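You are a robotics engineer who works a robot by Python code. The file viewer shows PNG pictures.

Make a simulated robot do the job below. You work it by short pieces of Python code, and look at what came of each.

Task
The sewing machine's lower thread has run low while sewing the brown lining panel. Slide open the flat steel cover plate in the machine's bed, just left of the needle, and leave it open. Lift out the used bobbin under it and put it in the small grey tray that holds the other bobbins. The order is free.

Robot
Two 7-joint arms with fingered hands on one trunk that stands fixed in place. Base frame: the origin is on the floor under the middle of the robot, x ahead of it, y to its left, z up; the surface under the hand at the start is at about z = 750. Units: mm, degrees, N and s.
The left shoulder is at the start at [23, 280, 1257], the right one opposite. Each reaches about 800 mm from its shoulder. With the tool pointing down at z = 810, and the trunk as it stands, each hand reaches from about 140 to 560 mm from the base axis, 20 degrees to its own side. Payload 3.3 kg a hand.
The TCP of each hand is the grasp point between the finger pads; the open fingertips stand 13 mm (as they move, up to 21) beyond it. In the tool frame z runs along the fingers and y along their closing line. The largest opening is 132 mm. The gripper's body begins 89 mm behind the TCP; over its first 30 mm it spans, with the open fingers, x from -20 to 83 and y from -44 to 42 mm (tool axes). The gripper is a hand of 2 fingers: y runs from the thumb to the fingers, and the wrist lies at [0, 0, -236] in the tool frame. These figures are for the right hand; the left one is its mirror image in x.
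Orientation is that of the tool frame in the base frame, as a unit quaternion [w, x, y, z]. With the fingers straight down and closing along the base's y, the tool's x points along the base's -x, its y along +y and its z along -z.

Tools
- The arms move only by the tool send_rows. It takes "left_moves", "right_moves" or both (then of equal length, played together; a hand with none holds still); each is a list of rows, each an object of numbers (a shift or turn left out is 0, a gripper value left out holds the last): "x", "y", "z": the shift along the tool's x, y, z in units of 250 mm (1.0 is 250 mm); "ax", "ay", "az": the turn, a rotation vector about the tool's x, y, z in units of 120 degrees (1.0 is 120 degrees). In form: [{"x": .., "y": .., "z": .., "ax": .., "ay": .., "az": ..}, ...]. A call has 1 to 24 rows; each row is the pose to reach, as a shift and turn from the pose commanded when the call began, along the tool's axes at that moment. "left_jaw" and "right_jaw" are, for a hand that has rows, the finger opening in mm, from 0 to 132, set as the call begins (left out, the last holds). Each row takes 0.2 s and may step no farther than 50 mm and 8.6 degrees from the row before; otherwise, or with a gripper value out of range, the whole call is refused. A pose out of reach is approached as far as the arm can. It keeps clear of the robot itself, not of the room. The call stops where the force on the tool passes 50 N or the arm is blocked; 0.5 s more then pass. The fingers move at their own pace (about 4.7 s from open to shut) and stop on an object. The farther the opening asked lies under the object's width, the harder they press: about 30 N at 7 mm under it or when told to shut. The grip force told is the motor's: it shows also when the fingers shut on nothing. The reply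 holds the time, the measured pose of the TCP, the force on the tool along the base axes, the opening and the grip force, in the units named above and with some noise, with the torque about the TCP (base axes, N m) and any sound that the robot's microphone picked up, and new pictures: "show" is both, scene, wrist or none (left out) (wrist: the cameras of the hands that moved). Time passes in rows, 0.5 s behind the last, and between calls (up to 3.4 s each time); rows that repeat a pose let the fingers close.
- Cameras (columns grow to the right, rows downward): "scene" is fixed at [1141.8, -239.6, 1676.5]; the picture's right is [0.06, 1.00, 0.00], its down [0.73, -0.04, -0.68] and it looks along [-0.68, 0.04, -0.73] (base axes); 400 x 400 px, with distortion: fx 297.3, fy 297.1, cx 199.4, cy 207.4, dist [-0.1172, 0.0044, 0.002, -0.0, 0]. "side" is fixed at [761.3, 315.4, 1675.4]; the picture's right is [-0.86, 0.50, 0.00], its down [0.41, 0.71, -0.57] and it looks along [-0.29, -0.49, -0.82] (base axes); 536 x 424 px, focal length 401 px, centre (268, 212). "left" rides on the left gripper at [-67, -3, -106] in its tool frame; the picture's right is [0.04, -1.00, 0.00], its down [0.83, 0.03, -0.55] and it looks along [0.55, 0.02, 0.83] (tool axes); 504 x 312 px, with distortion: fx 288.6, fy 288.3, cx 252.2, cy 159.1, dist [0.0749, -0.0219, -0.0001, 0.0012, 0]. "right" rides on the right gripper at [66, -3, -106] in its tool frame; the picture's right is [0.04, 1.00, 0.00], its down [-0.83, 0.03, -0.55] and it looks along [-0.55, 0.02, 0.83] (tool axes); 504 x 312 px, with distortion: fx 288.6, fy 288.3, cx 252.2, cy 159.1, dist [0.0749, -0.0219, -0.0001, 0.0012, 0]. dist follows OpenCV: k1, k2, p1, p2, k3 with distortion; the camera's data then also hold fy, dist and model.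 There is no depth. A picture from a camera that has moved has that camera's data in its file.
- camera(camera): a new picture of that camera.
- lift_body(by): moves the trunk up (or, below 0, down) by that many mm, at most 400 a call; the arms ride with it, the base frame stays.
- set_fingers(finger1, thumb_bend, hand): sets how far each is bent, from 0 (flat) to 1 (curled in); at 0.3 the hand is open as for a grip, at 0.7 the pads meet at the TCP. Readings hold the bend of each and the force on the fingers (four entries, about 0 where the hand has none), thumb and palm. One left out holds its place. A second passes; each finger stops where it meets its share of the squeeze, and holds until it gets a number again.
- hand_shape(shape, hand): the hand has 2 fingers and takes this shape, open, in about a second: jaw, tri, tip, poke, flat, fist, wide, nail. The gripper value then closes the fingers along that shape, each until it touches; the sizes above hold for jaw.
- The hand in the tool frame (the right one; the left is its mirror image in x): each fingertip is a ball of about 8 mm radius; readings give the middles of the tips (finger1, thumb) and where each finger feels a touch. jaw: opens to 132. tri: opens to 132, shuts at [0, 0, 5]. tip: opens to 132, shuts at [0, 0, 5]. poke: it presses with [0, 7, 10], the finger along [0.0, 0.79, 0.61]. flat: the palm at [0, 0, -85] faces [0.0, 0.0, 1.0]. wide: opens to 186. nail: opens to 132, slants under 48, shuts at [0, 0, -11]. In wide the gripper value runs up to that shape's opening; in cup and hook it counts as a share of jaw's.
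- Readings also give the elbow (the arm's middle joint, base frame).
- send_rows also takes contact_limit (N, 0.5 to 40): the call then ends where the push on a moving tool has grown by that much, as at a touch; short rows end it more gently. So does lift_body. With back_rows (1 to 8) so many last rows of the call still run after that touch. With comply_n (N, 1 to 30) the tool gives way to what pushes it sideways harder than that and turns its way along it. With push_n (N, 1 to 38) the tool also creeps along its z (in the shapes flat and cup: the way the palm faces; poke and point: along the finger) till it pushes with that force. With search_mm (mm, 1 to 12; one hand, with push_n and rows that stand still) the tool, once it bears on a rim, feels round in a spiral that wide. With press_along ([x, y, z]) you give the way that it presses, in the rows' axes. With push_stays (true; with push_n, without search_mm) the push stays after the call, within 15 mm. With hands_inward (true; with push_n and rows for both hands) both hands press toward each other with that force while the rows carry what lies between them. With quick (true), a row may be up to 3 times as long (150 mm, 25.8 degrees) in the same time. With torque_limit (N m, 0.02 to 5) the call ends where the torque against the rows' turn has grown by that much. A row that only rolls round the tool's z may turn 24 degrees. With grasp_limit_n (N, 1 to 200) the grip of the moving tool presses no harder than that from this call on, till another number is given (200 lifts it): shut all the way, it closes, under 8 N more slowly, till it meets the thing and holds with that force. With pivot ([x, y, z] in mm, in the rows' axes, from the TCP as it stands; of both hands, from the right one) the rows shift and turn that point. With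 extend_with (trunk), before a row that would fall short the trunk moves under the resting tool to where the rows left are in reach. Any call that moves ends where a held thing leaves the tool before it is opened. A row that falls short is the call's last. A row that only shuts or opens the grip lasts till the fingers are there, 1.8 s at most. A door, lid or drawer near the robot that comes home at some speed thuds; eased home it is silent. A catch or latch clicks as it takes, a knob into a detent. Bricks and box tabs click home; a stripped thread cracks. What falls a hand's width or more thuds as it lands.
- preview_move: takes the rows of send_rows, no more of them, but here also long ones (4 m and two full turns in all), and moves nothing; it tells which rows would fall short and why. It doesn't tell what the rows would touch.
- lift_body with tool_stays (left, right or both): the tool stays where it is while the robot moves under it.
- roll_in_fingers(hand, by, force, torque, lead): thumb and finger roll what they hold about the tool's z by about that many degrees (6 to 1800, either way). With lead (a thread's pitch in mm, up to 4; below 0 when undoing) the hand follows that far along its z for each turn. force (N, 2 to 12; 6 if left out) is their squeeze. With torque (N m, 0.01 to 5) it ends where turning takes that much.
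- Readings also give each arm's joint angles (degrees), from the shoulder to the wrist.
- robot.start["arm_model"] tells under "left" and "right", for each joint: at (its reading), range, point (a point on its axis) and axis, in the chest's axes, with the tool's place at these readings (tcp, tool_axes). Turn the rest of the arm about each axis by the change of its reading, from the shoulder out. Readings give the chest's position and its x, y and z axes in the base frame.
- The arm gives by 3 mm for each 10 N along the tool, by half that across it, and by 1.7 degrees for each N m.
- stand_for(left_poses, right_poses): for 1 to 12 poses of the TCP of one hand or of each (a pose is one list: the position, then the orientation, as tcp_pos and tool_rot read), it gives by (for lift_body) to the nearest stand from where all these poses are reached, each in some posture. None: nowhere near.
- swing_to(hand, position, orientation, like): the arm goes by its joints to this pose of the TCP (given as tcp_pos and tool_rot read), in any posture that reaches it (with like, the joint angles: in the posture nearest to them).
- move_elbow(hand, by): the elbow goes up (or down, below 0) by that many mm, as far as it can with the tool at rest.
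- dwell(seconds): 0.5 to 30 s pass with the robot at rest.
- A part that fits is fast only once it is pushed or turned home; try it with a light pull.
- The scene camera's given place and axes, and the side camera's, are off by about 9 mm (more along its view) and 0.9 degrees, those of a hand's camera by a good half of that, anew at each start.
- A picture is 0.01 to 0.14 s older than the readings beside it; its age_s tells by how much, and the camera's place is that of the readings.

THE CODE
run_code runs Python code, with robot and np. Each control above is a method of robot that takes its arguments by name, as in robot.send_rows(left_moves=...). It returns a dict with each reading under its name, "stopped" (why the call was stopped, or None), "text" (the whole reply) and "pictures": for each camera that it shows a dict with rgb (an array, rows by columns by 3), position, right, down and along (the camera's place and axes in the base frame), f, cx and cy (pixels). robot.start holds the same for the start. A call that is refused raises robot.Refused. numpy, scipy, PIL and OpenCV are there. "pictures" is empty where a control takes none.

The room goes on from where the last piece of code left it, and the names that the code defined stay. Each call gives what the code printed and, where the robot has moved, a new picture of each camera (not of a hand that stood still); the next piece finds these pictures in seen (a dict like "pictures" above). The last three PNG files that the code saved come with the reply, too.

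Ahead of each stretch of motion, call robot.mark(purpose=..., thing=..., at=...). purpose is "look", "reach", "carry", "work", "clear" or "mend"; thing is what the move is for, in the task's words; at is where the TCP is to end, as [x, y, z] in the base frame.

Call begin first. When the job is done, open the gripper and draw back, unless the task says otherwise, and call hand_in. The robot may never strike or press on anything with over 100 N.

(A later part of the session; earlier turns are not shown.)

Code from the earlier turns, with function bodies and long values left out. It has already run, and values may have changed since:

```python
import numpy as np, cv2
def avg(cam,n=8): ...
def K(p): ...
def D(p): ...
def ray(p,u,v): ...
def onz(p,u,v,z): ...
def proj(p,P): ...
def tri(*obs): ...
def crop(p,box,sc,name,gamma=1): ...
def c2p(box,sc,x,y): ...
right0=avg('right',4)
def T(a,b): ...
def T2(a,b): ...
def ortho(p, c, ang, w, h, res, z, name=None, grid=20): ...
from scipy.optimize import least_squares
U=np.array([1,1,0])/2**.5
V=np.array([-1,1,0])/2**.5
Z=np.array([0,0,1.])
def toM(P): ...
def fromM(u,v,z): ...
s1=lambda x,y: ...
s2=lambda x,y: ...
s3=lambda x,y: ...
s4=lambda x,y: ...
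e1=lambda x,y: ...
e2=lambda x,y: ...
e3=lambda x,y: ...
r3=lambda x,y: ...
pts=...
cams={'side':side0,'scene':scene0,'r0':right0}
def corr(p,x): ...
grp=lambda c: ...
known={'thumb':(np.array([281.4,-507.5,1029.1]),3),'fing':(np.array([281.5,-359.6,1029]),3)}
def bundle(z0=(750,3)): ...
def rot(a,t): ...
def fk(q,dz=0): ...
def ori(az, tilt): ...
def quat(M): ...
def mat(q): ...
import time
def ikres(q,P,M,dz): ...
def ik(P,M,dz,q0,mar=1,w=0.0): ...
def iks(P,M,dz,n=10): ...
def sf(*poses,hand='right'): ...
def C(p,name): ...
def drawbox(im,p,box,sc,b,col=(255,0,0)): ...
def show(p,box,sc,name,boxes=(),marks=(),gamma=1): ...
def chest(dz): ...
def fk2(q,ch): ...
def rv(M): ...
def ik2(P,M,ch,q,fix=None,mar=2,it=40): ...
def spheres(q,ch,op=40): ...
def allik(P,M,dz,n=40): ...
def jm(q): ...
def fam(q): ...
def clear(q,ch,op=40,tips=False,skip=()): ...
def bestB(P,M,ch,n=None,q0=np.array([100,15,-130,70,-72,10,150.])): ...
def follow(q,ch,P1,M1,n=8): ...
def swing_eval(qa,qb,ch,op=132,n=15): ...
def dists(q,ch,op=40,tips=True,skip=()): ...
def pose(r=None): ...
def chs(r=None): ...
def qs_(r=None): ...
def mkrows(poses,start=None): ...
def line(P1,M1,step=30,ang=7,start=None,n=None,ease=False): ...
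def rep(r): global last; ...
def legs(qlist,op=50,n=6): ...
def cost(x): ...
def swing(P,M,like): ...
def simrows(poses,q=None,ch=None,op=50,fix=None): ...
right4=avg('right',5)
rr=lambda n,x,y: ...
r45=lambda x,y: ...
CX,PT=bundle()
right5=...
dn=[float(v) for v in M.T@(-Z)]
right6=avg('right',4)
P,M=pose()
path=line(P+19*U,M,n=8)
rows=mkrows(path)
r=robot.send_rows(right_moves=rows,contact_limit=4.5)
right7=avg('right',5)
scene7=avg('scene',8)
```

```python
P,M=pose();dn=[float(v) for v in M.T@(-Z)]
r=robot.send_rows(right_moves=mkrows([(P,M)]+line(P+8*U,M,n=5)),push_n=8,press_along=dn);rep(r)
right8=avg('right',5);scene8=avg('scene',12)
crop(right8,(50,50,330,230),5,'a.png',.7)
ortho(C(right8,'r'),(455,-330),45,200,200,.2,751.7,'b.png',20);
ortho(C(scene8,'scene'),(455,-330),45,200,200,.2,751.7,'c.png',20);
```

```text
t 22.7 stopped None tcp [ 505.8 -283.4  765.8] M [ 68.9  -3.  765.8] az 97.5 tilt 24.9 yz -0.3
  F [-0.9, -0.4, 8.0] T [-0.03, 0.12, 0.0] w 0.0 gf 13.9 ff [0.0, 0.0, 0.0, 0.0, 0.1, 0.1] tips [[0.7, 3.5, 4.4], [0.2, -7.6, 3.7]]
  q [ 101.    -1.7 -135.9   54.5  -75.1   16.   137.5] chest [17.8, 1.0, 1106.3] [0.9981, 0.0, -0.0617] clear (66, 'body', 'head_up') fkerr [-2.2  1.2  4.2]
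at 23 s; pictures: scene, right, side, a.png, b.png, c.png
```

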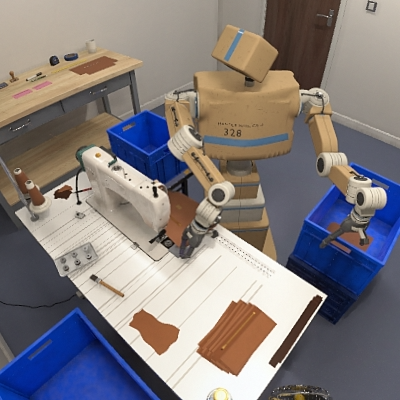

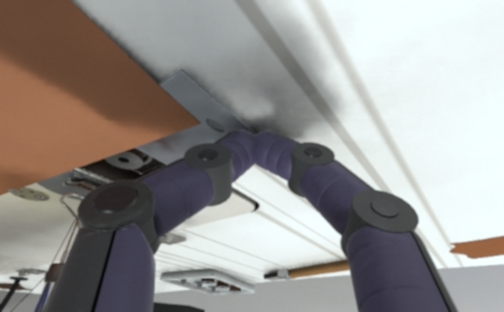

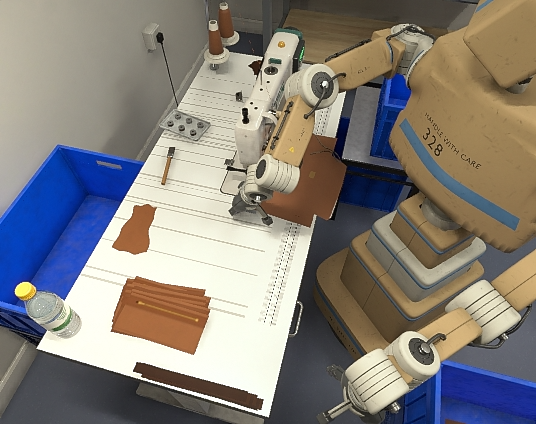

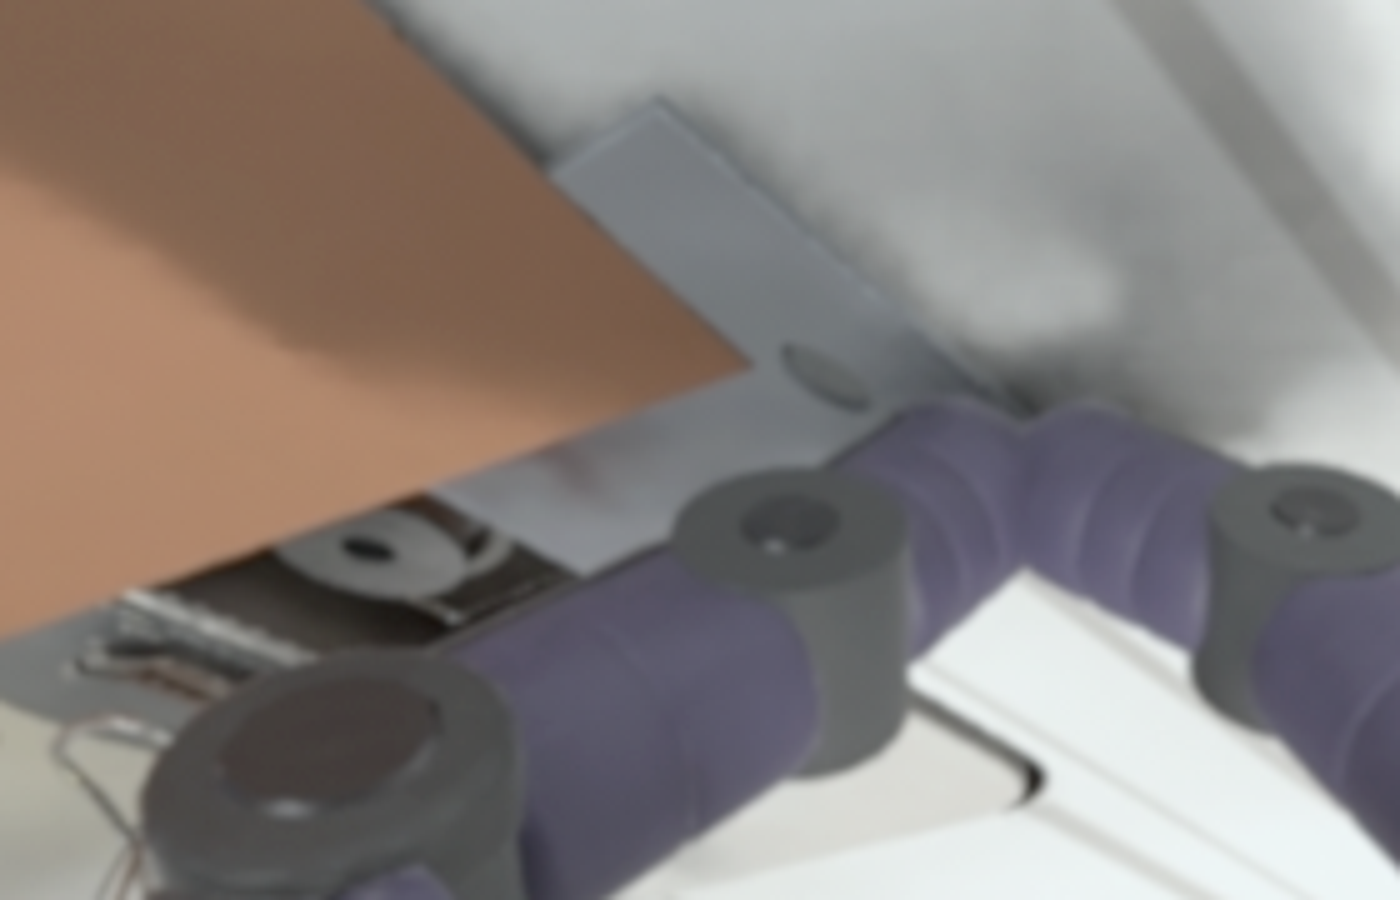

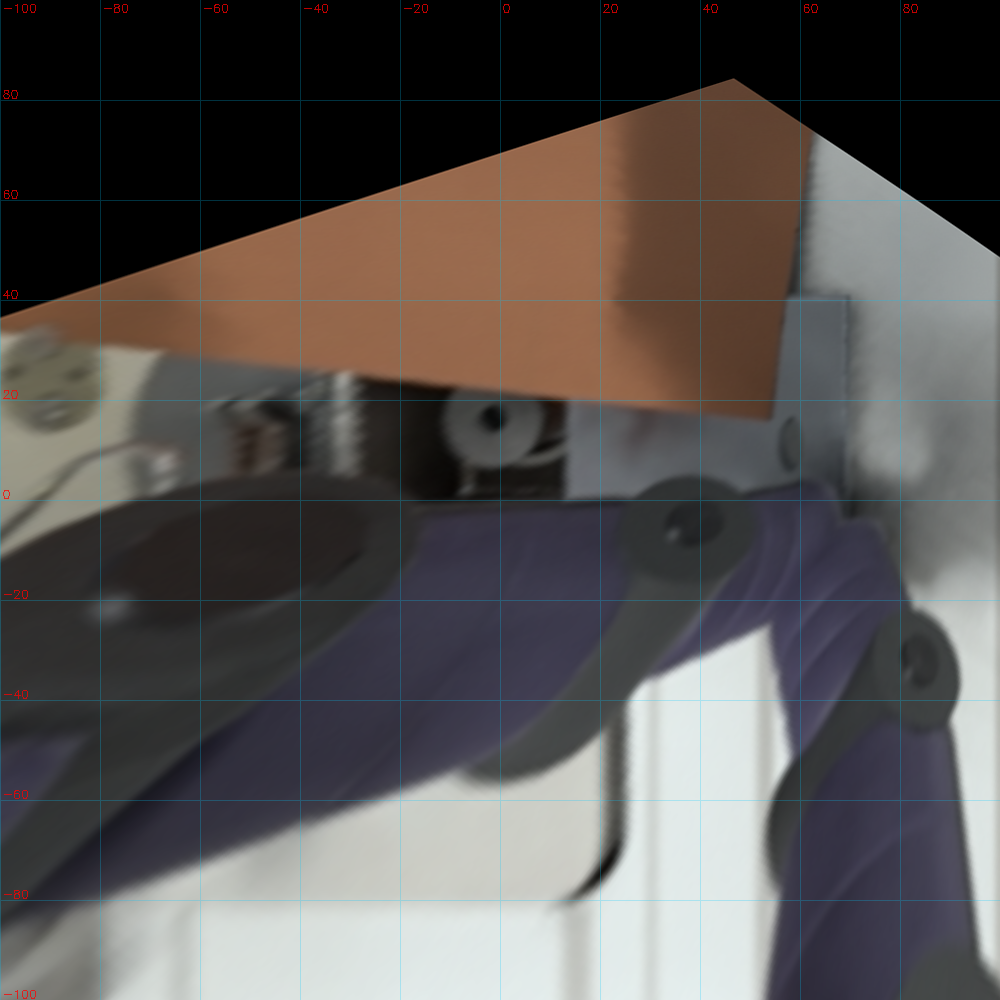

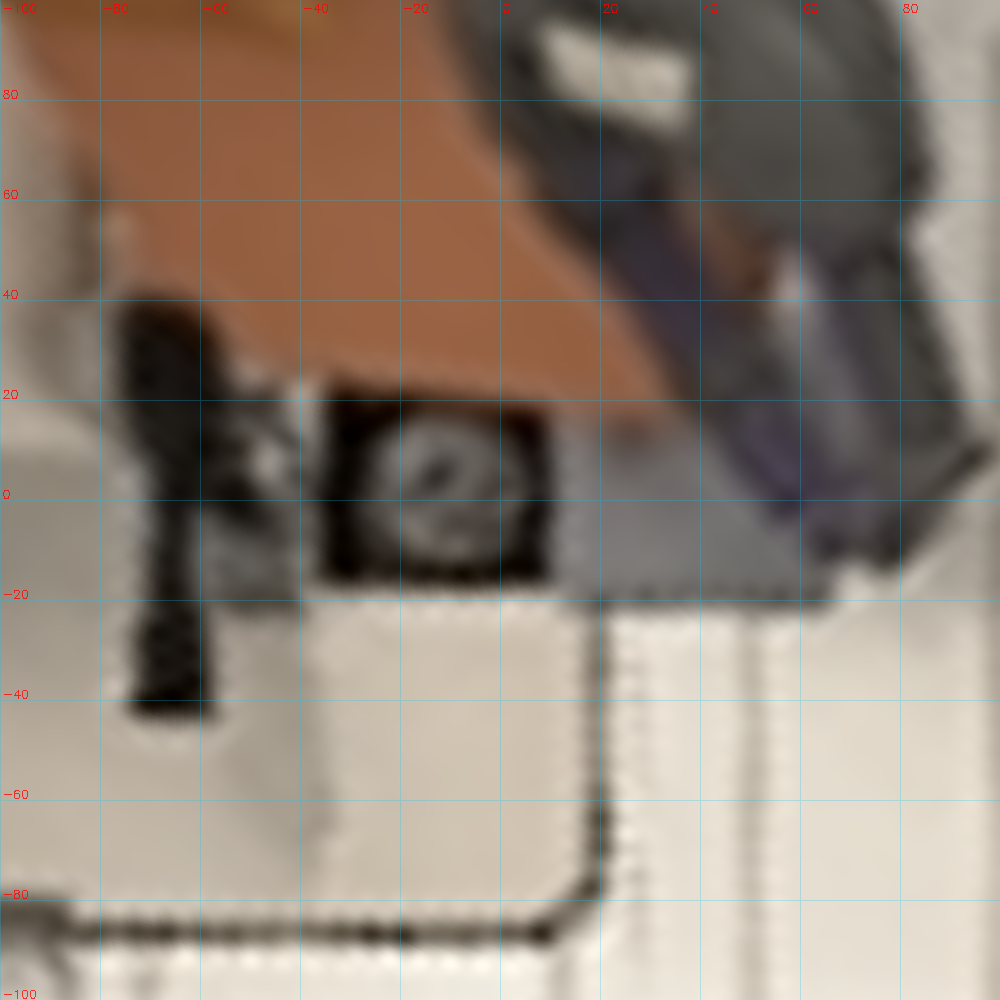

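```python
for i in range(5):
    r=robot.camera(camera='right');p=r['pictures']['right'];print(p['position'],p['along'],p['right'],[k for k in r.keys()])
for n,p in dict(r5=right5,r6=right6,r7=right7,r8=right8).items(): print(n,p['position'],p['along'])
# nominal hand camera in the tool frame
camT=dict(right0);camT.update(position=np.array([66.3,-3.3,-106.]),right=np.array([.0411,.9992,0]),down=np.array([-.8324,.0342,-.5531]),along=np.array([-.5527,.0229,.8331]))
for t,px in [((.1,-33.6,3.5),(540,436)),((-.5,33.5,5.1),(1001,455)),((-.4,-73.9,5.1),(245,425)),((-.5,74,5.2),(1290,467))]:
    print(px,((proj(camT,t)[0]+.5)*3).round(),((proj(C(camT,'r'),t)[0]+.5)*3).round())
crop(right4,(110,110,420,220),5,'a.png',.6)
crop(scene8,(160,200,220,270),14,'b.png',.6)
crop(avg('side',8),(215,160,295,235),12,'c.png',.6)
```

```text
[ 490.7 -179.9  833.4] [ 0.1287 -0.8431 -0.5222] [ 0.9861  0.1648 -0.0229] ['stopped', 'text', 'taken', 'pictures']
[ 490.7 -179.9  833.4] [ 0.1287 -0.8431 -0.5222] [ 0.9861  0.1648 -0.0229] ['stopped', 'text', 'taken', 'pictures']
[ 490.7 -179.9  833.4] [ 0.1287 -0.8431 -0.5222] [ 0.9861  0.1648 -0.0229] ['stopped', 'text', 'taken', 'pictures']
[ 490.7 -179.9  833.4] [ 0.1287 -0.8431 -0.5222] [ 0.9861  0.1648 -0.0229] ['stopped', 'text', 'taken', 'pictures']
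[ 490.7 -179.9  833.4] [ 0.1287 -0.8431 -0.5222] [ 0.9861  0.1648 -0.0229] ['stopped', 'text', 'taken', 'pictures']
r5 [ 442.4 -225.6  839.4] [ 0.1284 -0.8423 -0.5235]
r6 [ 480.  -190.4  836.5] [ 0.1272 -0.8433 -0.5222]
r7 [ 485.2 -185.   836.1] [ 0.1253 -0.8453 -0.5194]
r8 [ 490.7 -179.9  833.4] [ 0.1287 -0.8431 -0.5222]
(540, 436) [532. 434.] [538. 458.]
(1001, 455) [986. 448.] [995. 469.]
(245, 425) [251. 421.] [255. 446.]
(1290, 467) [1261.  457.] [1274.  477.]
at 23 s; pictures: a.png, b.png, c.png
```

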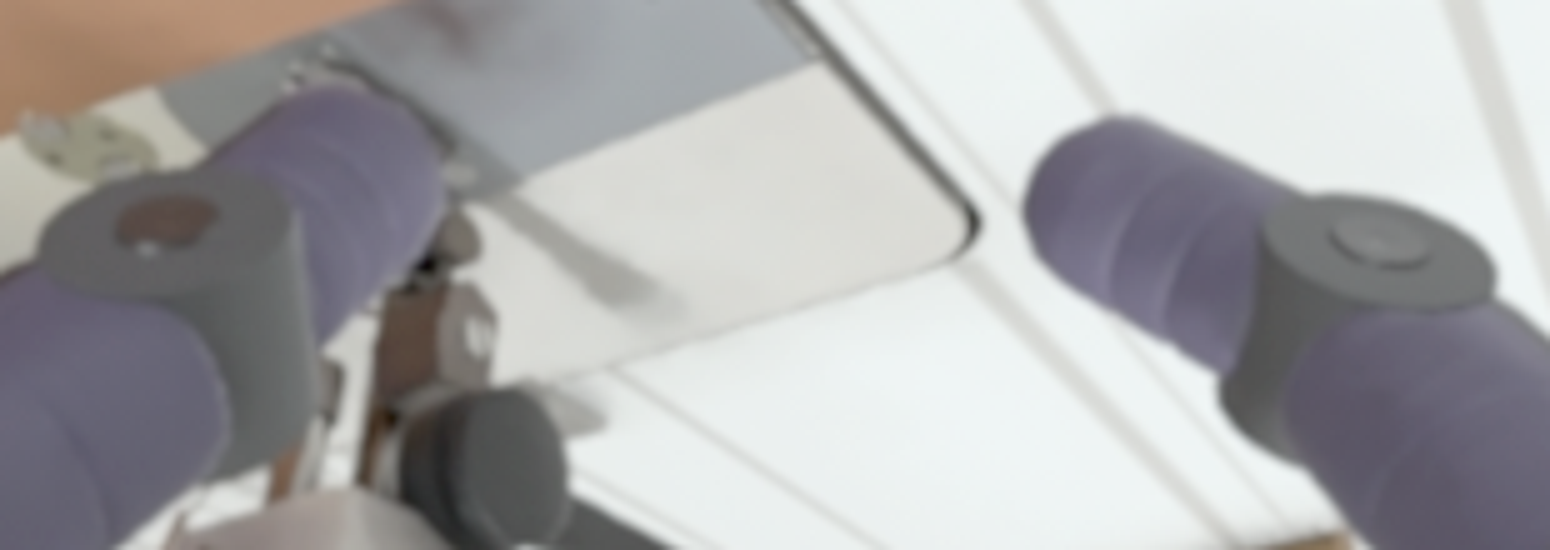

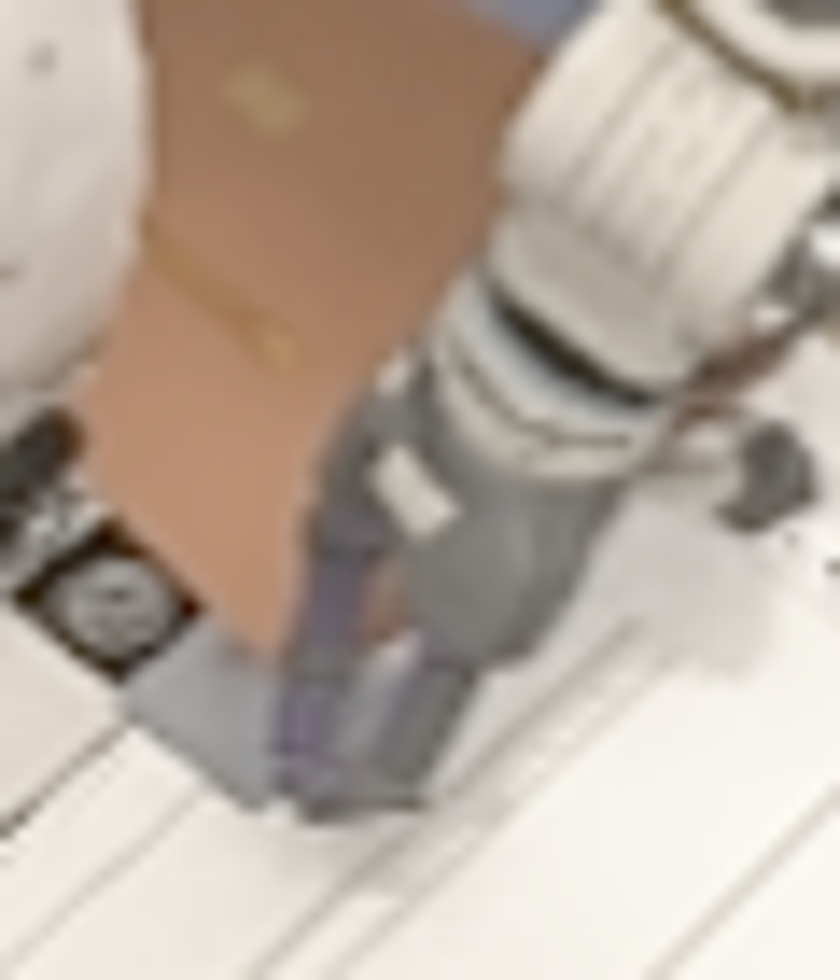

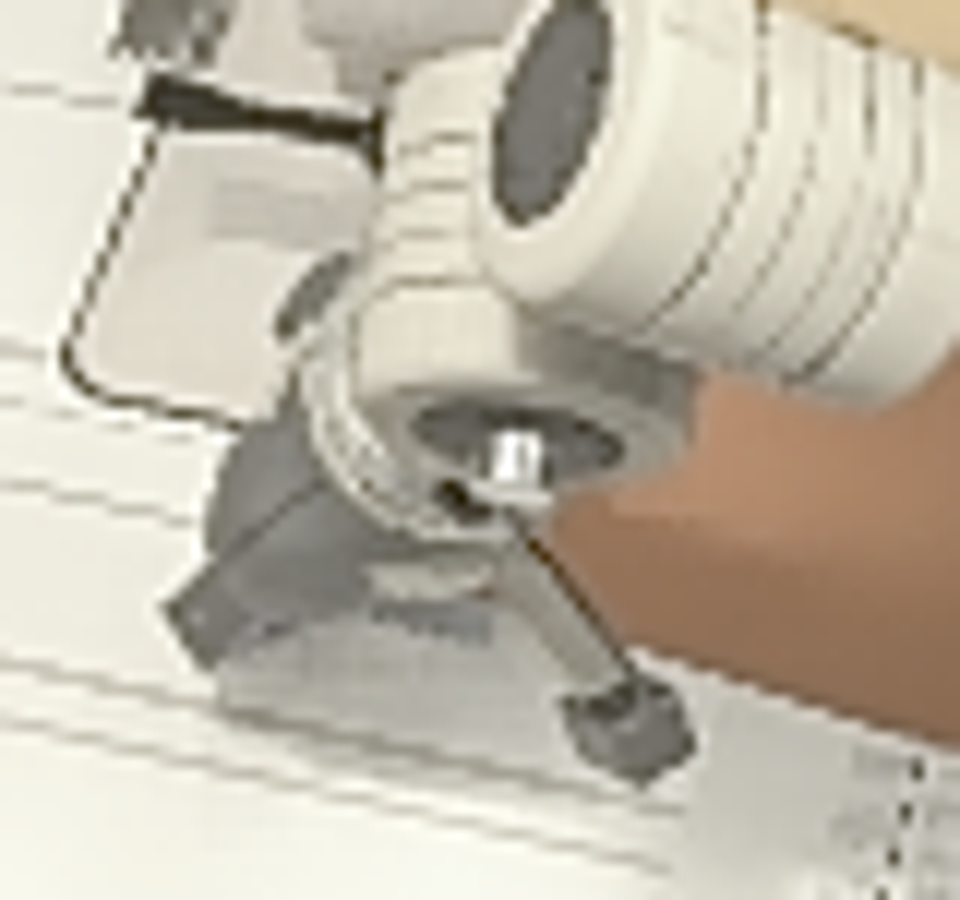

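```python
def spheres(q,ch,op=40):
    ps,Rt,ax=fk2(q,ch);L=[]
    for t in np.linspace(.2,1,5): L.append((ps[1]*(1-t)+ps[3]*t,45,'upper'))
    for t in np.linspace(.2,.8,4): L.append((ps[3]*(1-t)+ps[4]*t,40,'fore'))
    for s in (-1,1):
        L+=[(ps[3]+s*22*ax[3],52,'elbow'),(ps[4]+s*20*ax[4],44,'j5'),(ps[5]+s*20*ax[5],40,'j6')]
        L.append((ps[-1]+Rt@[0,s*20,-112],27,'body'))
        for z,y,r_ in ((-95,32,15),(-72,35+op*.14,15),(-50,38+op*.27,16),(-21,17+op*.43,12)): L.append((ps[-1]+Rt@[0,s*y,z],r_,'finger'))
    for z in (-190,-150): L.append((ps[-1]+Rt@[0,0,z],32,'wrist'))
    L.append((ps[-1]+Rt@[72,0,-116],22,'cam'))
    return L
P,M=pose()
Mg=ori(85,23)
Ph=fromM(-13,8,745)-Mg[:,2]*(5+36)
print(toM(Ph))
path=[(P+5*Z,M),(P+13*Z-3*U,M)]+line(Ph,Mg,n=7,start=(P+16*Z-4*U,M),ease=True)
sim=simrows(path,op=28)
for s_ in sim: print(s_)
pv=robot.preview_move(right_moves=mkrows(path));print(pv['text'])
if pv['text'].startswith('every row') and min(s_[0][0] for s_ in sim[1:])>=6:
    robot.mark(purpose='reach',thing='used bobbin',at=[float(v) for v in fromM(-12,9,749)])
    rep(robot.send_rows(right_moves=mkrows(path),right_jaw=28))
    right9=avg('right',8);scene9=avg('scene',10)
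    crop(right9,(142,50,372,200),6,'a.png',.6)
    ortho(right9,(455,-330),45,160,160,.16,751.5,'b.png',20);
    crop(scene9,(125,170,225,270),10,'c.png',.8)
```

```text
[ -0.7  18.3 782.7]
((5, 'tip', 'table'), np.float64(0.1), array([ 101.,   -2., -137.,   53.,  -75.,   17.,  136.]))
((13, 'tip', 'table'), np.float64(0.2), array([ 102.,   -1., -136.,   55.,  -76.,   17.,  137.]))
((16, 'tip', 'table'), np.float64(0.0), array([ 103.,    1., -134.,   59.,  -76.,   15.,  139.]))
((16, 'tip', 'table'), np.float64(0.0), array([ 104.,    3., -133.,   62.,  -77.,   14.,  142.]))
((17, 'tip', 'table'), np.float64(0.0), array([ 104.,    5., -131.,   66.,  -78.,   13.,  145.]))
((17, 'tip', 'table'), np.float64(0.0), array([ 105.,    8., -130.,   70.,  -79.,   12.,  148.]))
((17, 'tip', 'table'), np.float64(0.0), array([ 105.,   10., -129.,   74.,  -79.,   11.,  152.]))
((17, 'tip', 'table'), np.float64(0.0), array([ 106.,   12., -128.,   77.,  -80.,   11.,  154.]))
((16, 'body', 'head_up'), np.float64(0.1), array([ 106.,   13., -128.,   79.,  -80.,   10.,  156.]))
every row is in reach
right fingertips at the last pose, as now bent (base frame): [[445.0, -320.0, 776.0], [434.0, -319.0, 777.0]]
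t 25.0 stopped None tcp [ 441.5 -318.5  781.1] M [ -1.4  17.7 781.1] az 84.7 tilt 23.0 yz 0.1
  F [0.0, -0.4, 1.2] T [-0.01, -0.01, 0.01] w 28.4 gf 0.1 ff [0.1, 0.0, 0.0, 0.0, 0.0, 0.0] tips [[0.8, 21.8, 5.6], [-1.2, -23.0, 5.3]]
  q [ 107.7   12.5 -130.5   80.7  -77.5   11.9  158.4] chest [18.5, 0.4, 1105.9] [0.998, 0.0, -0.0624] clear (17, 'body', 'head_up') fkerr [-2.1  1.5  2. ]
at 25 s; pictures: scene, right, side, a.png, b.png, c.png
```

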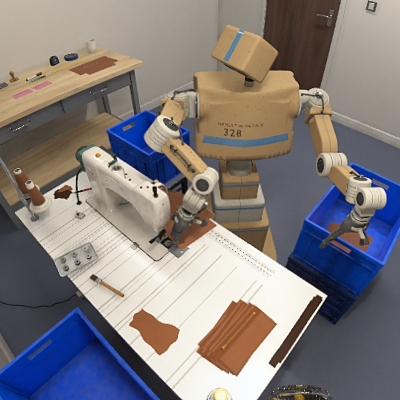

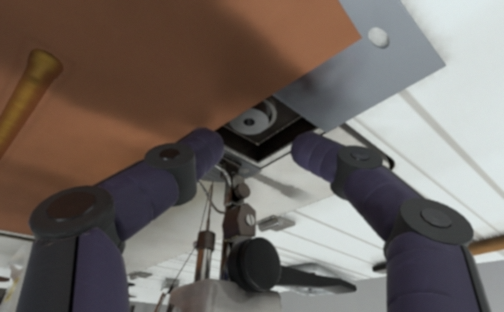

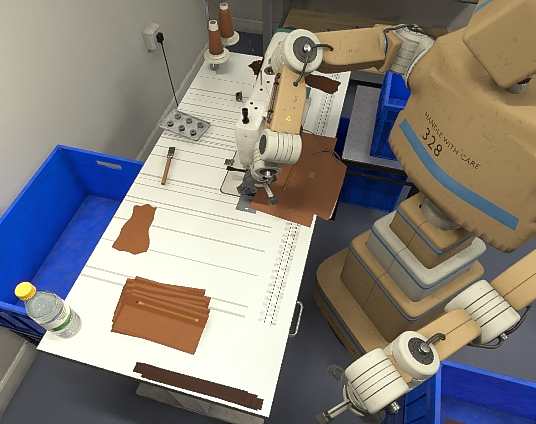

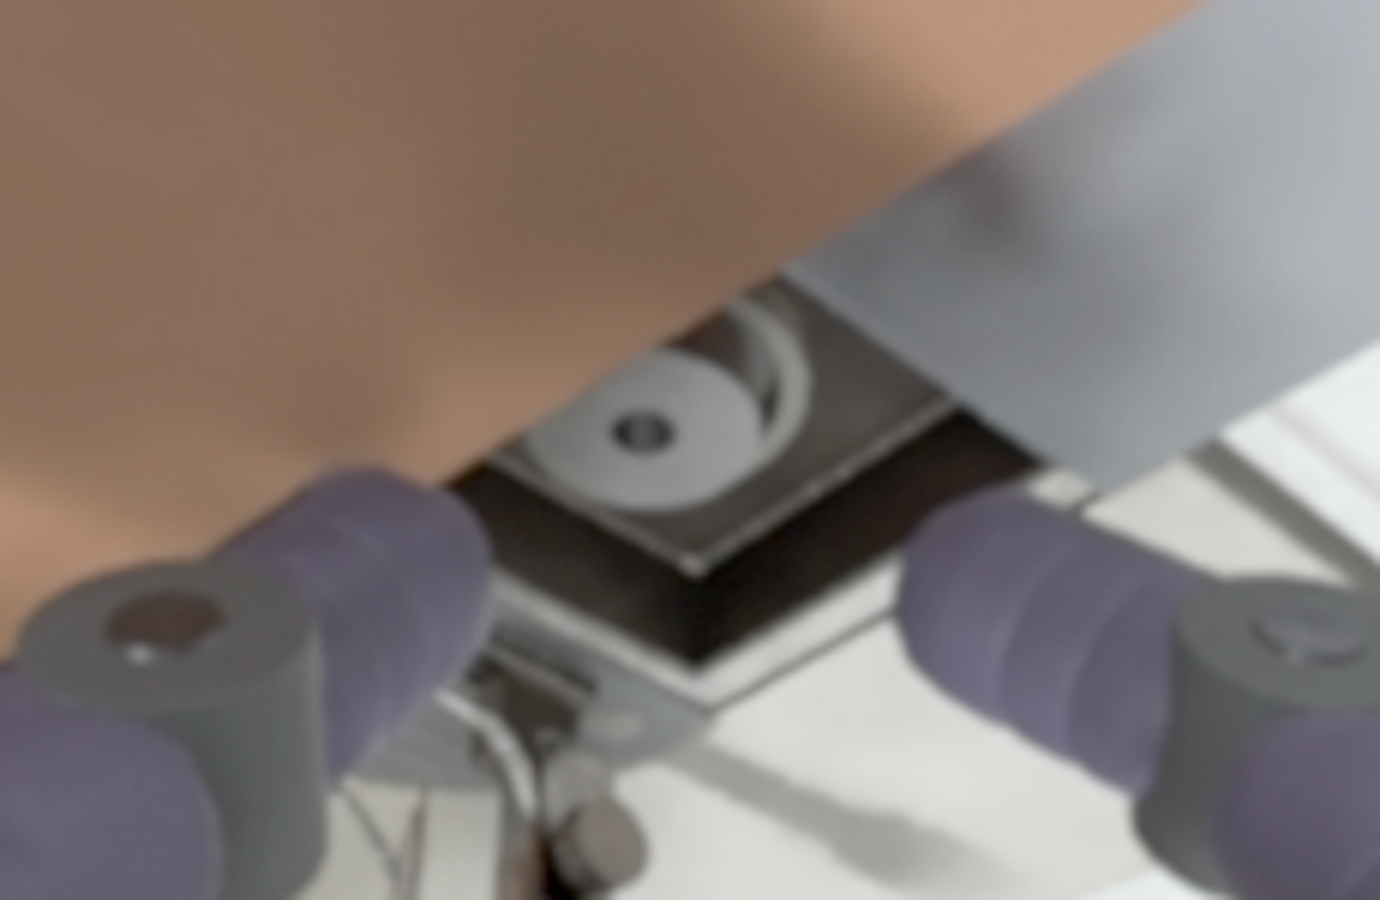

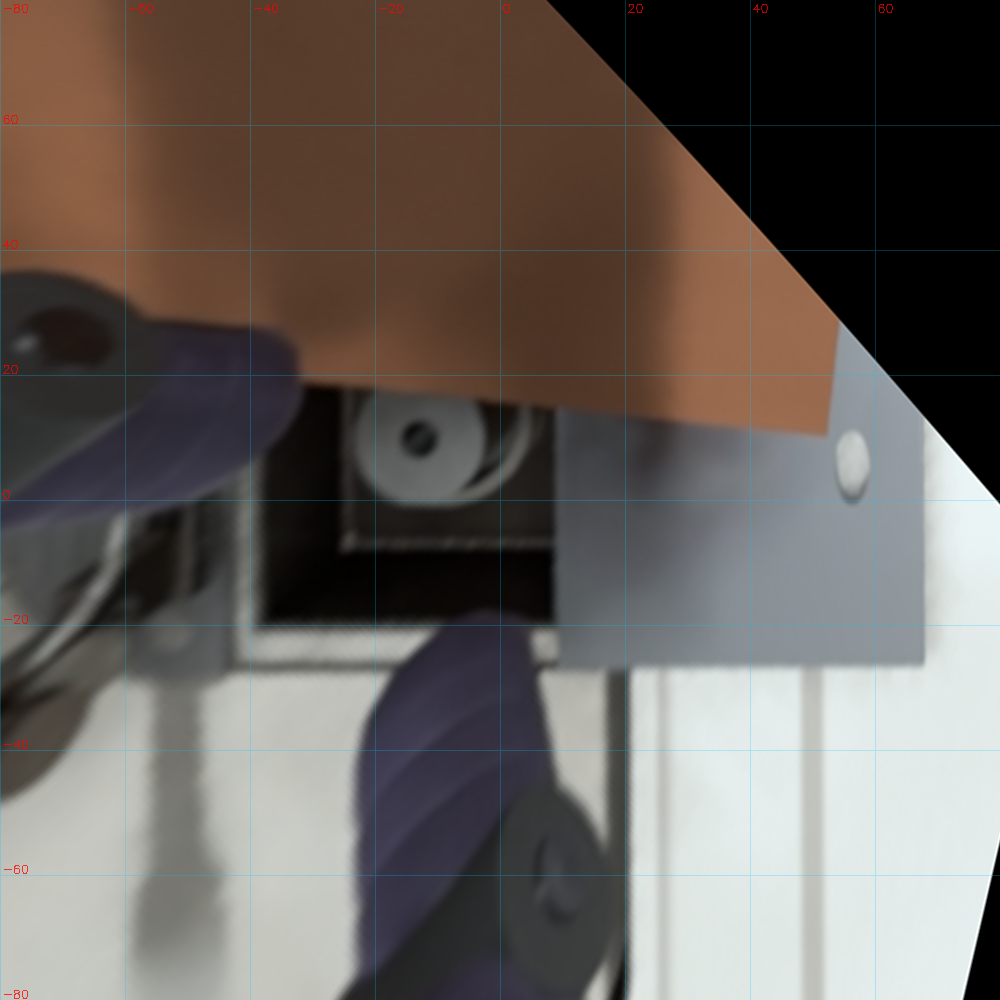

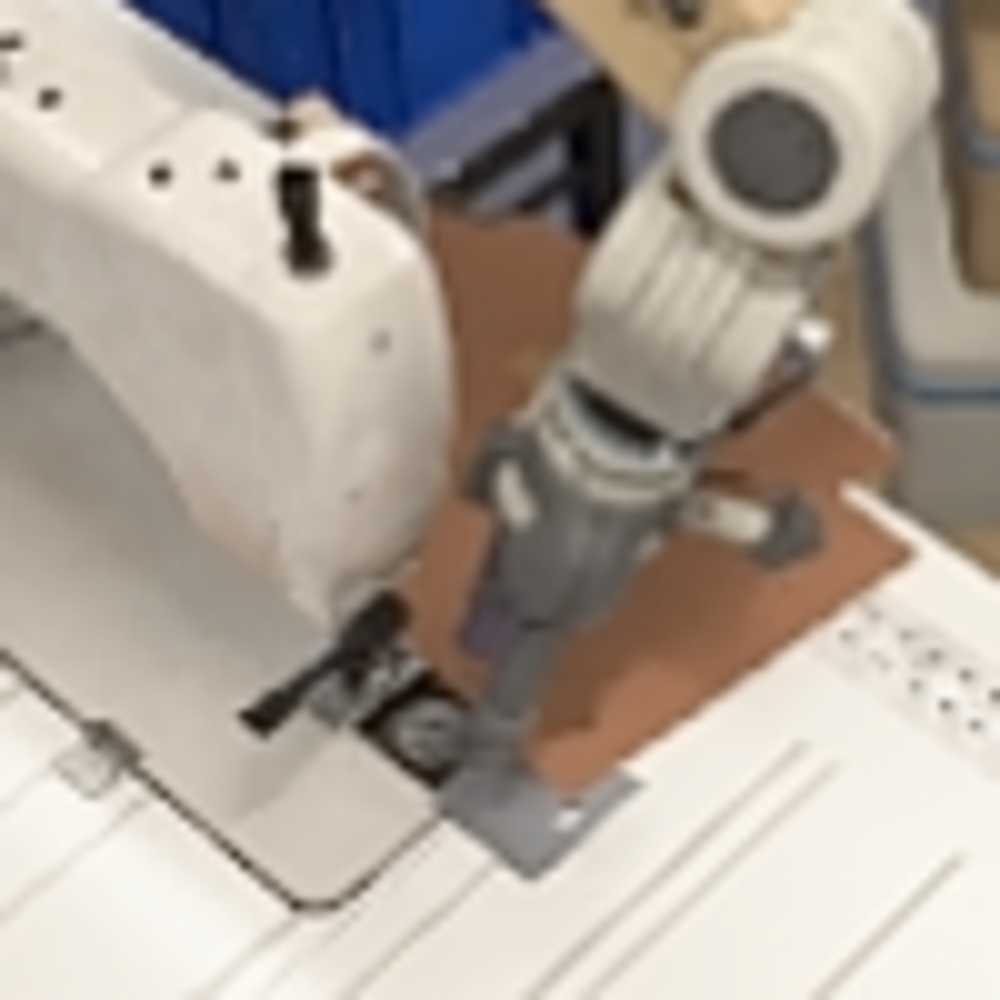

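```python
cams.update(r5=right5,r6=right6,r7=right7,r8=right8,r9=right9,scene8=scene8,scene9=scene9)
r5_=lambda x,y:('r5',)+c2p((102,60),4,x,y);r7_=lambda x,y:('r7',)+c2p((50,50),5,x,y);r8_=lambda x,y:('r8',)+c2p((50,50),5,x,y);r9_=lambda x,y:('r9',)+c2p((142,50),6,x,y)
def r9o(x,y): return ('r9',)+tuple(proj(right9,fromM(x*.16-80,80-y*.16,751.5))[0])
e9=lambda x,y:('scene9',)+c2p((125,170),10,x,y)
add={'nub':[r5_(574,191)],'cloth_c':[rr(6,687,335),r7_(824,333),r8_(753,365),r9o(827,435)],
'hole':[rr(6,424,457),r7_(417,524),r8_(368,549),r9_(644,432)],
'pl_of':[r7_(743,54),r8_(658,98),e9(641,781)],'nub2':[r7_(897,347),r8_(826,377),r9o(852,466),e9(568,818)],
'pl_ob2':[r9o(925,665),e9(533,880)],'pl_ib2':[r9o(558,667)],'pk_top':[r9_(695,672)],'pk_bot':[r9_(694,572)],'pl_x':[r7_(480,460),r8_(426,490),r9_(778,268)]}
for k,v in add.items(): pts[k]=pts.get(k,[])+v
for k in ('disc','hc_lo','hc_top','hub'): pts.pop(k,None)
flat={'ln1':-0.5,'nub':1,'pl_ob':1,'pl_ib':1,'pl_of':1,'nub2':1,'pl_ob2':1,'pl_ib2':1,'pl_x':1.3,'cloth_c':1.8,'tag':1.8,'clothn':1.8,'clothm':1.8}
tipobs=[((.1,-33.6,3.5),c2p((110,110),5,352,178)),((-.5,33.5,5.1),c2p((110,110),5,1118,210)),((-1.2,-23,5.3),c2p((142,50),6,380,580)),((.8,21.8,5.6),c2p((142,50),6,1008,598))]
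hc=[c for c in cams if grp(c)==2]
def fproj(p,P):
    Q=np.array([p['right'],p['down'],p['along']])@(P-p['position']);x,y=Q[0]/Q[2],Q[1]/Q[2];k1,k2,p1,p2,k3=D(p);r2=x*x+y*y;f=1+k1*r2+k2*r2*r2
    return np.array([p['f']*(x*f+2*p1*x*y+p2*(r2+2*x*x))+p['cx'],p.get('fy',p['f'])*(y*f+p1*(r2+2*y*y)+2*p2*x*y)+p['cy']])
def bundle2():
    hc=[c for c in cams if grp(c)==2]
    names=list(pts);X0=[PT[n] if n in PT else tri(*[(cams[c],u,v) for c,u,v in pts[n]])[0] if len(pts[n])>1 else onz(cams[pts[n][0][0]],*pts[n][0][1:],750) for n in names]
    nb=19+6*len(hc)
    def mk(x):
        cs={c:corr(cams[c],x[6*grp(c):6*grp(c)+6]) for c in cams}
        for i,c in enumerate(hc): cs[c]=corr(cs[c],x[19+6*i:25+6*i])
        return cs
    def f(x):
        cs=mk(x);res=[];Pn={}
        for i,n in enumerate(names):
            P=Pn[n]=x[nb+3*i:nb+3+3*i]
            for c,u,v in pts[n]: res+=list((fproj(cs[c],P)-[u,v])/(.4 if grp(c)<2 else .5))
            if n in known: res+=list((P-known[n][0])/known[n][1])
            if n in flat: res.append((P[2]-flat[n]-x[18])/.4)
        res.append((Pn['pk_top'][2]-x[18]+.5)/.5);res+=list((Pn['pk_top']-Pn['pk_bot'])[:2]/.4)
        ct=corr(camT,x[12:18])
        for t,px in tipobs: res+=list((fproj(ct,np.array(t))-px)/2)
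        res+=list(x[:18]/np.array([6,6,10,.55,.55,.55]*2+[3,3,4,.3,.3,.3]));res.append((x[18]-750)/3)
        res+=list(x[19:nb]/np.array([.7,.7,.7,.1,.1,.1]*len(hc)))
        return np.array(res)
    s=least_squares(f,np.r_[np.ravel(CX),750,np.zeros(nb-19),np.ravel(X0)],loss='soft_l1',max_nfev=25)
    x=s.x;print(x[:18].reshape(3,6).round(2),x[18],'rms',np.sqrt(np.mean(s.fun**2)));print(x[19:nb].reshape(-1,6).round(2))
    return x[:18].reshape(3,6),{n:x[nb+3*i:nb+3+3*i] for i,n in enumerate(names)},mk(x)
t=time.time();CX,PT,CC=bundle2();print(time.time()-t)
for n,P in PT.items(): print(n,P.round(1),toM(P),[round(float(np.linalg.norm(fproj(CC[c],P)-[u,v])),1) for c,u,v in pts[n]])
```

```text
[[ -0.34  -1.81 -15.78  -0.28  -0.19   0.34]
 [ -2.57  -5.4    2.09   0.01  -0.44   0.47]
 [ -0.56  -2.54   1.1   -0.03  -0.19   0.19]] 751.4687796344614 rms 1.1493671723606902
[[ 0.13 -0.22 -0.24 -0.07  0.04  0.01]
 [-0.38 -0.16  0.12 -0.   -0.04  0.03]
 [ 0.25 -0.06 -0.47  0.02  0.08  0.04]
 [ 0.6  -0.22  0.23  0.06  0.03 -0.09]
 [-0.11 -0.1   0.94  0.03 -0.11  0.03]
 [ 1.13 -0.07  0.    0.    0.03  0.  ]
 [-0.09 -1.44  0.1   0.03  0.01 -0.01]
 [ 0.65 -0.95 -0.28  0.02  0.01  0.  ]
 [ 0.1   1.36 -0.21 -0.02 -0.02  0.01]
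 [-0.02 -0.21  0.09 -0.   -0.   -0.02]]
10.739468574523926
nub [ 453.2 -319.2  752.5] [  6.4   8.9 752.5] [0.3, 0.3, 0.2, 0.2, 0.1]
pl_ob [ 482.7 -332.8  752.6] [ 17.6 -21.5 752.6] [0.5, 0.4, 0.4]
cloth_c [ 482.2 -282.1  753.1] [ 53.1  14.7 753.1] [0.2, 0.1, 1.1, 1.8, 0.4, 0.2, 0.3, 0.3]
lever_end [ 489.  -394.7  818.5] [-21.7 -69.8 818.5] [0.3, 0.1, 0.1]
lever_hub [ 442.2 -346.6  820.9] [-20.8  -2.7 820.9] [0.2, 0.4]
dot1 [ 393.1 -406.5 1002.2] [ -97.9  -10.3 1002.2] [0.1, 0.2, 0.1, 0.2, 0.1]
dot2 [ 392.1 -384.2 1002.2] [ -82.8    6.2 1002.2] [0.2, 0.3, 0.2, 0.2, 0.2, 0.6]
dot3 [ 338.7 -452.1  990.9] [-168.6   -4.1  990.9] [0.2, 0.0, 0.4, 0.4]
dot4 [ 306.3 -470.   991. ] [-204.2    6.1  991. ] [0.1, 0.0, 0.0]
pin_top [ 327.9 -470.2 1035.2] [-189.    -9.2 1035.2] [0.2, 0.4, 0.2, 0.5]
pin_base [ 327.2 -470.5  991.1] [-189.7   -9.   991.1] [0.2, 0.1, 0.1]
winder [ 272.8 -509.7  990.5] [-255.9    1.8  990.5] [0.4, 0.7, 0.1]
oil [ 190.6 -592.8  997.5] [-372.8    1.2  997.5] [0.1, 0.1]
knob_top [ 438.6 -353.2 1041. ] [ -28.    -4.8 1041. ] [0.1, 0.1]
green [ 235.7 -512.7 1004.8] [-284.2   25.9 1004.8] [1.4, 0.1]
tens_up [ 336.  -361.3  974.9] [-106.3   62.   974.9] [0.1, 0.6, 0.1]
tens_lo [ 346.  -351.2  868.9] [-92.1  62.1 868.9] [0.2, 0.1]
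zip [ 358.7 -289.1  753.5] [-39.1  97.  753.5] [0.7, 0.3, 0.2, 0.3, 0.2, 0.2]
tag [ 257.4 -293.   753.1] [-113.6  165.9  753.1] [0.2, 0.1, 0.3, 0.2]
bobA [ 495.9 -635.5  760.3] [-187.1 -244.9  760.3] [0.1, 0.2, 0.1]
bobB [ 461.2 -654.2  761.4] [-224.9 -233.6  761.4] [0.2, 0.1, 0.2]
bobC [ 520.6 -674.2  761.1] [-197.  -289.7  761.1] [0.2, 0.4, 0.3]
bobD [ 485.  -693.   761.4] [-235.5 -277.9  761.4] [0.1, 0.1]
bobE [ 543.8 -711.7  761.6] [-207.1 -332.7  761.6] [0.1, 0.0]
bobF [ 509.2 -731.3  761.5] [-245.5 -322.1  761.5] [0.0, 0.0]
tr1 [ 499.1 -599.8  752.6] [-159.7 -222.   752.6] [0.3, 0.3]
tr2 [ 429.3 -643.2  757.8] [-239.6 -203.3  757.8] [0.0, 0.0]
tr3 [ 503.8 -769.5  757.7] [-276.2 -345.3  757.7] [0.3, 0.3]
tr4 [ 580.2 -720.4  761.8] [-187.5 -364.6  761.8] [0.3, 0.3]
brush [ 663.2 -484.8  758. ] [  37.7 -256.7  758. ] [0.3, 0.3, 1.0, 0.2, 0.3]
screw1 [ 451.3 -333.6  975.4] [ -5.1   0.1 975.4] [0.1, 0.2, 0.0]
screw2 [ 460.1 -348.7  910.1] [ -9.6 -16.8 910.1] [0.2, 0.3, 0.1]
clothn [ 332.6 -168.6  753.1] [ 27.6 200.7 753.1] [0.4, 0.5, 0.4, 0.5]
clothm [ 367.  -139.2  753.3] [ 72.7 197.1 753.3] [0.3, 1.0, 0.3, 0.3]
thumb [ 279.1 -507.1 1027. ] [-249.6   -0.8 1027. ] [0.3, 0.3]
fing [ 279.8 -357.4 1027.5] [-143.3  104.5 1027.5] [0.1, 0.1]
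lab1 [ 323.  -413.2  953.6] [-152.2   34.5  953.6] [0.3, 0.4]
lab2 [ 240.  -495.8  950.5] [-269.2   34.8  950.5] [0.4, 0.5]
ln1 [ 459.4 -191.4  751. ] [101.1  94.9 751. ] [0.6, 0.5, 0.3]
pl_ib [ 442.4 -374.1  752.5] [-40.1 -22.3 752.5] [0.2, 0.4, 0.4]
hc_mid [ 421.8 -330.8  847.2] [-24.   23.  847.2] [0.4, 0.3]
hole [ 437.6 -335.3  745.4] [-16.1   8.6 745.4] [0.3, 0.1, 0.1, 0.2]
pl_of [ 475.6 -252.5  754.2] [ 69.3  40.2 754.2] [0.3, 0.2, 1.0]
nub2 [ 488.5 -283.3  752.5] [ 56.7   9.3 752.5] [0.1, 0.3, 0.0, 0.3]
pl_ob2 [ 518.4 -297.1  752.6] [ 68.1 -21.6 752.6] [1.1, 0.4]
pl_ib2 [ 478.8 -339.6  750.8] [ 10.  -23.6 750.8] [0.4]
pk_top [ 441.1 -365.9  751.4] [-35.2 -15.5 751.4] [0.5]
pk_bot [ 441.2 -358.6  744.4] [-30.  -10.5 744.4] [0.3]
pl_x [ 449.9 -308.9  752.6] [ 11.3  18.5 752.6] [0.1, 0.6, 0.5]
at 25 s; pictures: none, as the robot has not moved
```

```python
import inspect
_ls=least_squares
def least_squares(f,x0,**k):
    k.pop('loss',None);k['max_nfev']=30;return _ls(f,x0,x_scale='jac',**k)
pts.pop('green')
CX,PT,CC=bundle2()
least_squares=_ls
for n,P in PT.items(): print(n,P.round(1),toM(P),[round(float(np.linalg.norm(fproj(CC[c],P)-[u,v])),1) for c,u,v in pts[n]])
ct=corr(camT,CX[2])
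for t,px in tipobs: print(fproj(ct,np.array(t))-px)
# tool pose implied by picture r9
def toolfrom(pc,ct):
    A=np.array([pc['right'],pc['down'],pc['along']]).T;B=np.array([ct['right'],ct['down'],ct['along']]).T
    M=A@B.T;return pc['position']-M@ct['position'],M
Pt,Mt=toolfrom(CC['r9'],ct);print(toM(Pt),toM(pose()[0]),toM(Ph),'hole in tool',Mt.T@(PT['hole']-Pt))
ortho(CC['r9'],(455,-330),45,100,100,.1,PT['hole'][2],'b.png',10);
```

```text
[[ 2.03 -1.74 -7.36 -0.13 -0.32  0.1 ]
 [-0.58 -5.18 10.32  0.07 -0.66  0.37]
 [-1.44 -0.99  3.09  0.07 -0.15 -0.1 ]] 752.8409396704254 rms 0.5017657011671898
[[ 0.49  0.28 -0.29 -0.06  0.03 -0.02]
 [-0.34  0.17  0.15 -0.03 -0.03 -0.02]
 [ 0.44  0.19 -0.68  0.02  0.07  0.03]
 [ 0.68 -0.27  0.36  0.05  0.05 -0.05]
 [-0.44  0.29  0.91 -0.   -0.09  0.06]
 [ 0.89  0.21  0.06 -0.01  0.04  0.01]
 [-0.71 -1.34 -0.03  0.06 -0.01 -0.01]
 [-0.16 -0.9  -0.25  0.03 -0.01  0.  ]
 [-0.7   1.29 -0.24 -0.04 -0.06  0.01]
 [ 0.32 -0.15  0.1   0.    0.01 -0.01]]
nub [ 452.5 -320.7  754. ] [  4.8   8.4 754. ] [0.3, 0.3, 0.5, 0.2, 0.2]
pl_ob [ 481.7 -334.2  754. ] [ 15.9 -21.8 754. ] [0.4, 0.5, 0.4]
cloth_c [ 480.9 -283.4  754.4] [ 51.3  14.6 754.4] [0.3, 0.0, 0.8, 0.9, 0.5, 0.1, 0.3, 0.2]
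lever_end [ 488.2 -395.   820.2] [-22.5 -69.4 820.2] [0.2, 0.1, 0.1]
lever_hub [ 442.1 -347.3  823.4] [-21.4  -3.1 823.4] [0.3, 0.4]
dot1 [ 393.7 -406.8 1002.7] [ -97.7  -10.9 1002.7] [0.1, 0.2, 0.0, 0.1, 0.1]
dot2 [ 392.7 -384.7 1002.7] [ -82.7    5.4 1002.7] [0.2, 0.3, 0.0, 0.3, 0.2, 0.3]
dot3 [ 339.9 -452.2  992. ] [-167.8   -5.   992. ] [0.1, 0.1, 0.3, 0.3]
dot4 [ 307.9 -470.   992.1] [-203.     5.   992.1] [0.2, 0.1, 0.1]
pin_top [ 329.2 -469.9 1035.9] [-187.9  -10.  1035.9] [0.2, 0.4, 0.1, 0.3]
pin_base [ 328.6 -470.4  992.1] [-188.6   -9.9  992.1] [0.1, 0.1, 0.0]
winder [ 274.8 -509.2  992.2] [-254.1    0.7  992.2] [0.5, 0.6, 0.2]
oil [ 194.3 -592.   999.4] [-369.6   -0.9  999.4] [0.0, 0.0]
knob_top [ 438.9 -353.5 1041.4] [ -28.    -5.3 1041.4] [0.0, 0.1]
tens_up [ 336.9 -362.3  975.8] [-106.4   60.7  975.8] [0.1, 0.6, 0.2]
tens_lo [ 346.6 -352.5  870.8] [-92.6  60.8 870.8] [0.2, 0.1]
zip [ 358.8 -291.   755.6] [-40.4  95.6 755.6] [0.7, 0.3, 0.1, 0.1, 0.2, 0.2]
tag [ 258.3 -295.3  754.7] [-114.5  163.6  754.7] [0.2, 0.1, 0.1, 0.2]
bobA [ 496.4 -633.6  763.4] [-185.4 -243.9  763.4] [0.1, 0.2, 0.1]
bobB [ 462.  -652.3  764.8] [-222.9 -232.9  764.8] [0.2, 0.1, 0.2]
bobC [ 521.  -671.7  764.4] [-194.9 -288.3  764.4] [0.1, 0.4, 0.3]
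bobD [ 486.1 -690.6  765. ] [-233.  -276.9  765. ] [0.1, 0.1]
bobE [ 544.5 -708.9  765. ] [-204.7 -331.2  765. ] [0.0, 0.1]
bobF [ 510.2 -728.4  765.1] [-242.6 -320.8  765.1] [0.0, 0.0]
tr1 [ 499.6 -598.3  755.9] [-158.2 -221.2  755.9] [0.3, 0.3]
tr2 [ 430.7 -641.4  761.4] [-237.4 -203.   761.4] [0.0, 0.0]
tr3 [ 505.2 -766.3  761.5] [-273.  -344.   761.5] [0.3, 0.3]
tr4 [ 580.6 -717.4  765.2] [-185.1 -362.8  765.2] [0.3, 0.3]
brush [ 661.1 -484.1  759.1] [  36.8 -254.7  759.1] [0.1, 0.4, 0.4, 0.3, 0.3]
screw1 [ 451.2 -334.1  976.2] [ -5.6  -0.2 976.2] [0.1, 0.2, 0.1]
screw2 [ 459.7 -349.2  911.4] [-10.2 -16.9 911.4] [0.2, 0.3, 0.1]
clothn [ 332.3 -171.5  754.5] [ 25.3 198.8 754.5] [0.3, 0.6, 0.5, 0.5]
clothm [ 366.5 -142.3  754.6] [ 70.1 195.4 754.6] [0.5, 0.9, 0.2, 0.3]
thumb [ 280.7 -507.5 1027.4] [-248.8   -2.2 1027.4] [0.2, 0.2]
fing [ 281.  -358.6 1027.9] [-143.3  102.8 1027.9] [0.1, 0.1]
lab1 [ 322.7 -413.9  957.3] [-152.9   34.2  957.3] [0.0, 0.0]
lab2 [ 241.9 -494.6  955.6] [-267.1   34.2  955.6] [0.1, 0.1]
ln1 [ 458.4 -193.5  752.4] [ 98.9  94.1 752.4] [0.5, 0.5, 0.3]
pl_ib [ 441.9 -375.5  754. ] [-41.4 -22.9 754. ] [0.3, 0.4, 0.3]
hc_mid [ 421.5 -332.7  848. ] [-25.5  21.8 848. ] [0.2, 0.2]
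hole [ 437.1 -335.7  747.1] [-16.7   8.6 747.1] [0.3, 0.1, 0.1, 0.2]
pl_of [ 474.  -256.   753.8] [ 65.8  38.9 753.8] [0.1, 0.2, 0.6]
nub2 [ 487.2 -284.6  753.8] [ 54.9   9.4 753.8] [0.2, 0.2, 0.1, 0.3]
pl_ob2 [ 516.2 -298.   753.9] [ 65.9 -20.6 753.9] [0.0, 0.4]
pl_ib2 [ 477.1 -337.6  753.8] [ 10.3 -21.  753.8] [0.0]
pk_top [ 440.5 -367.3  752.3] [-36.6 -16.1 752.3] [0.1]
pk_bot [ 440.4 -367.3  739.6] [-36.7 -16.  739.6] [0.1]
pl_x [ 449.2 -310.   754. ] [ 10.   18.3 754. ] [0.1, 0.6, 0.5]
[-0.67773164  1.26567576]
[ 0.83500044 -0.24167204]
[0.05722883 1.56166772]
[-2.0922908  -1.96245111]
[ -0.3  16.8 780.3] [ -1.4  17.7 781.1] [ -0.7  18.3 782.7] hole in tool [-3.42413511 -4.14765866 37.50333919]
at 25 s; pictures: b.png
```

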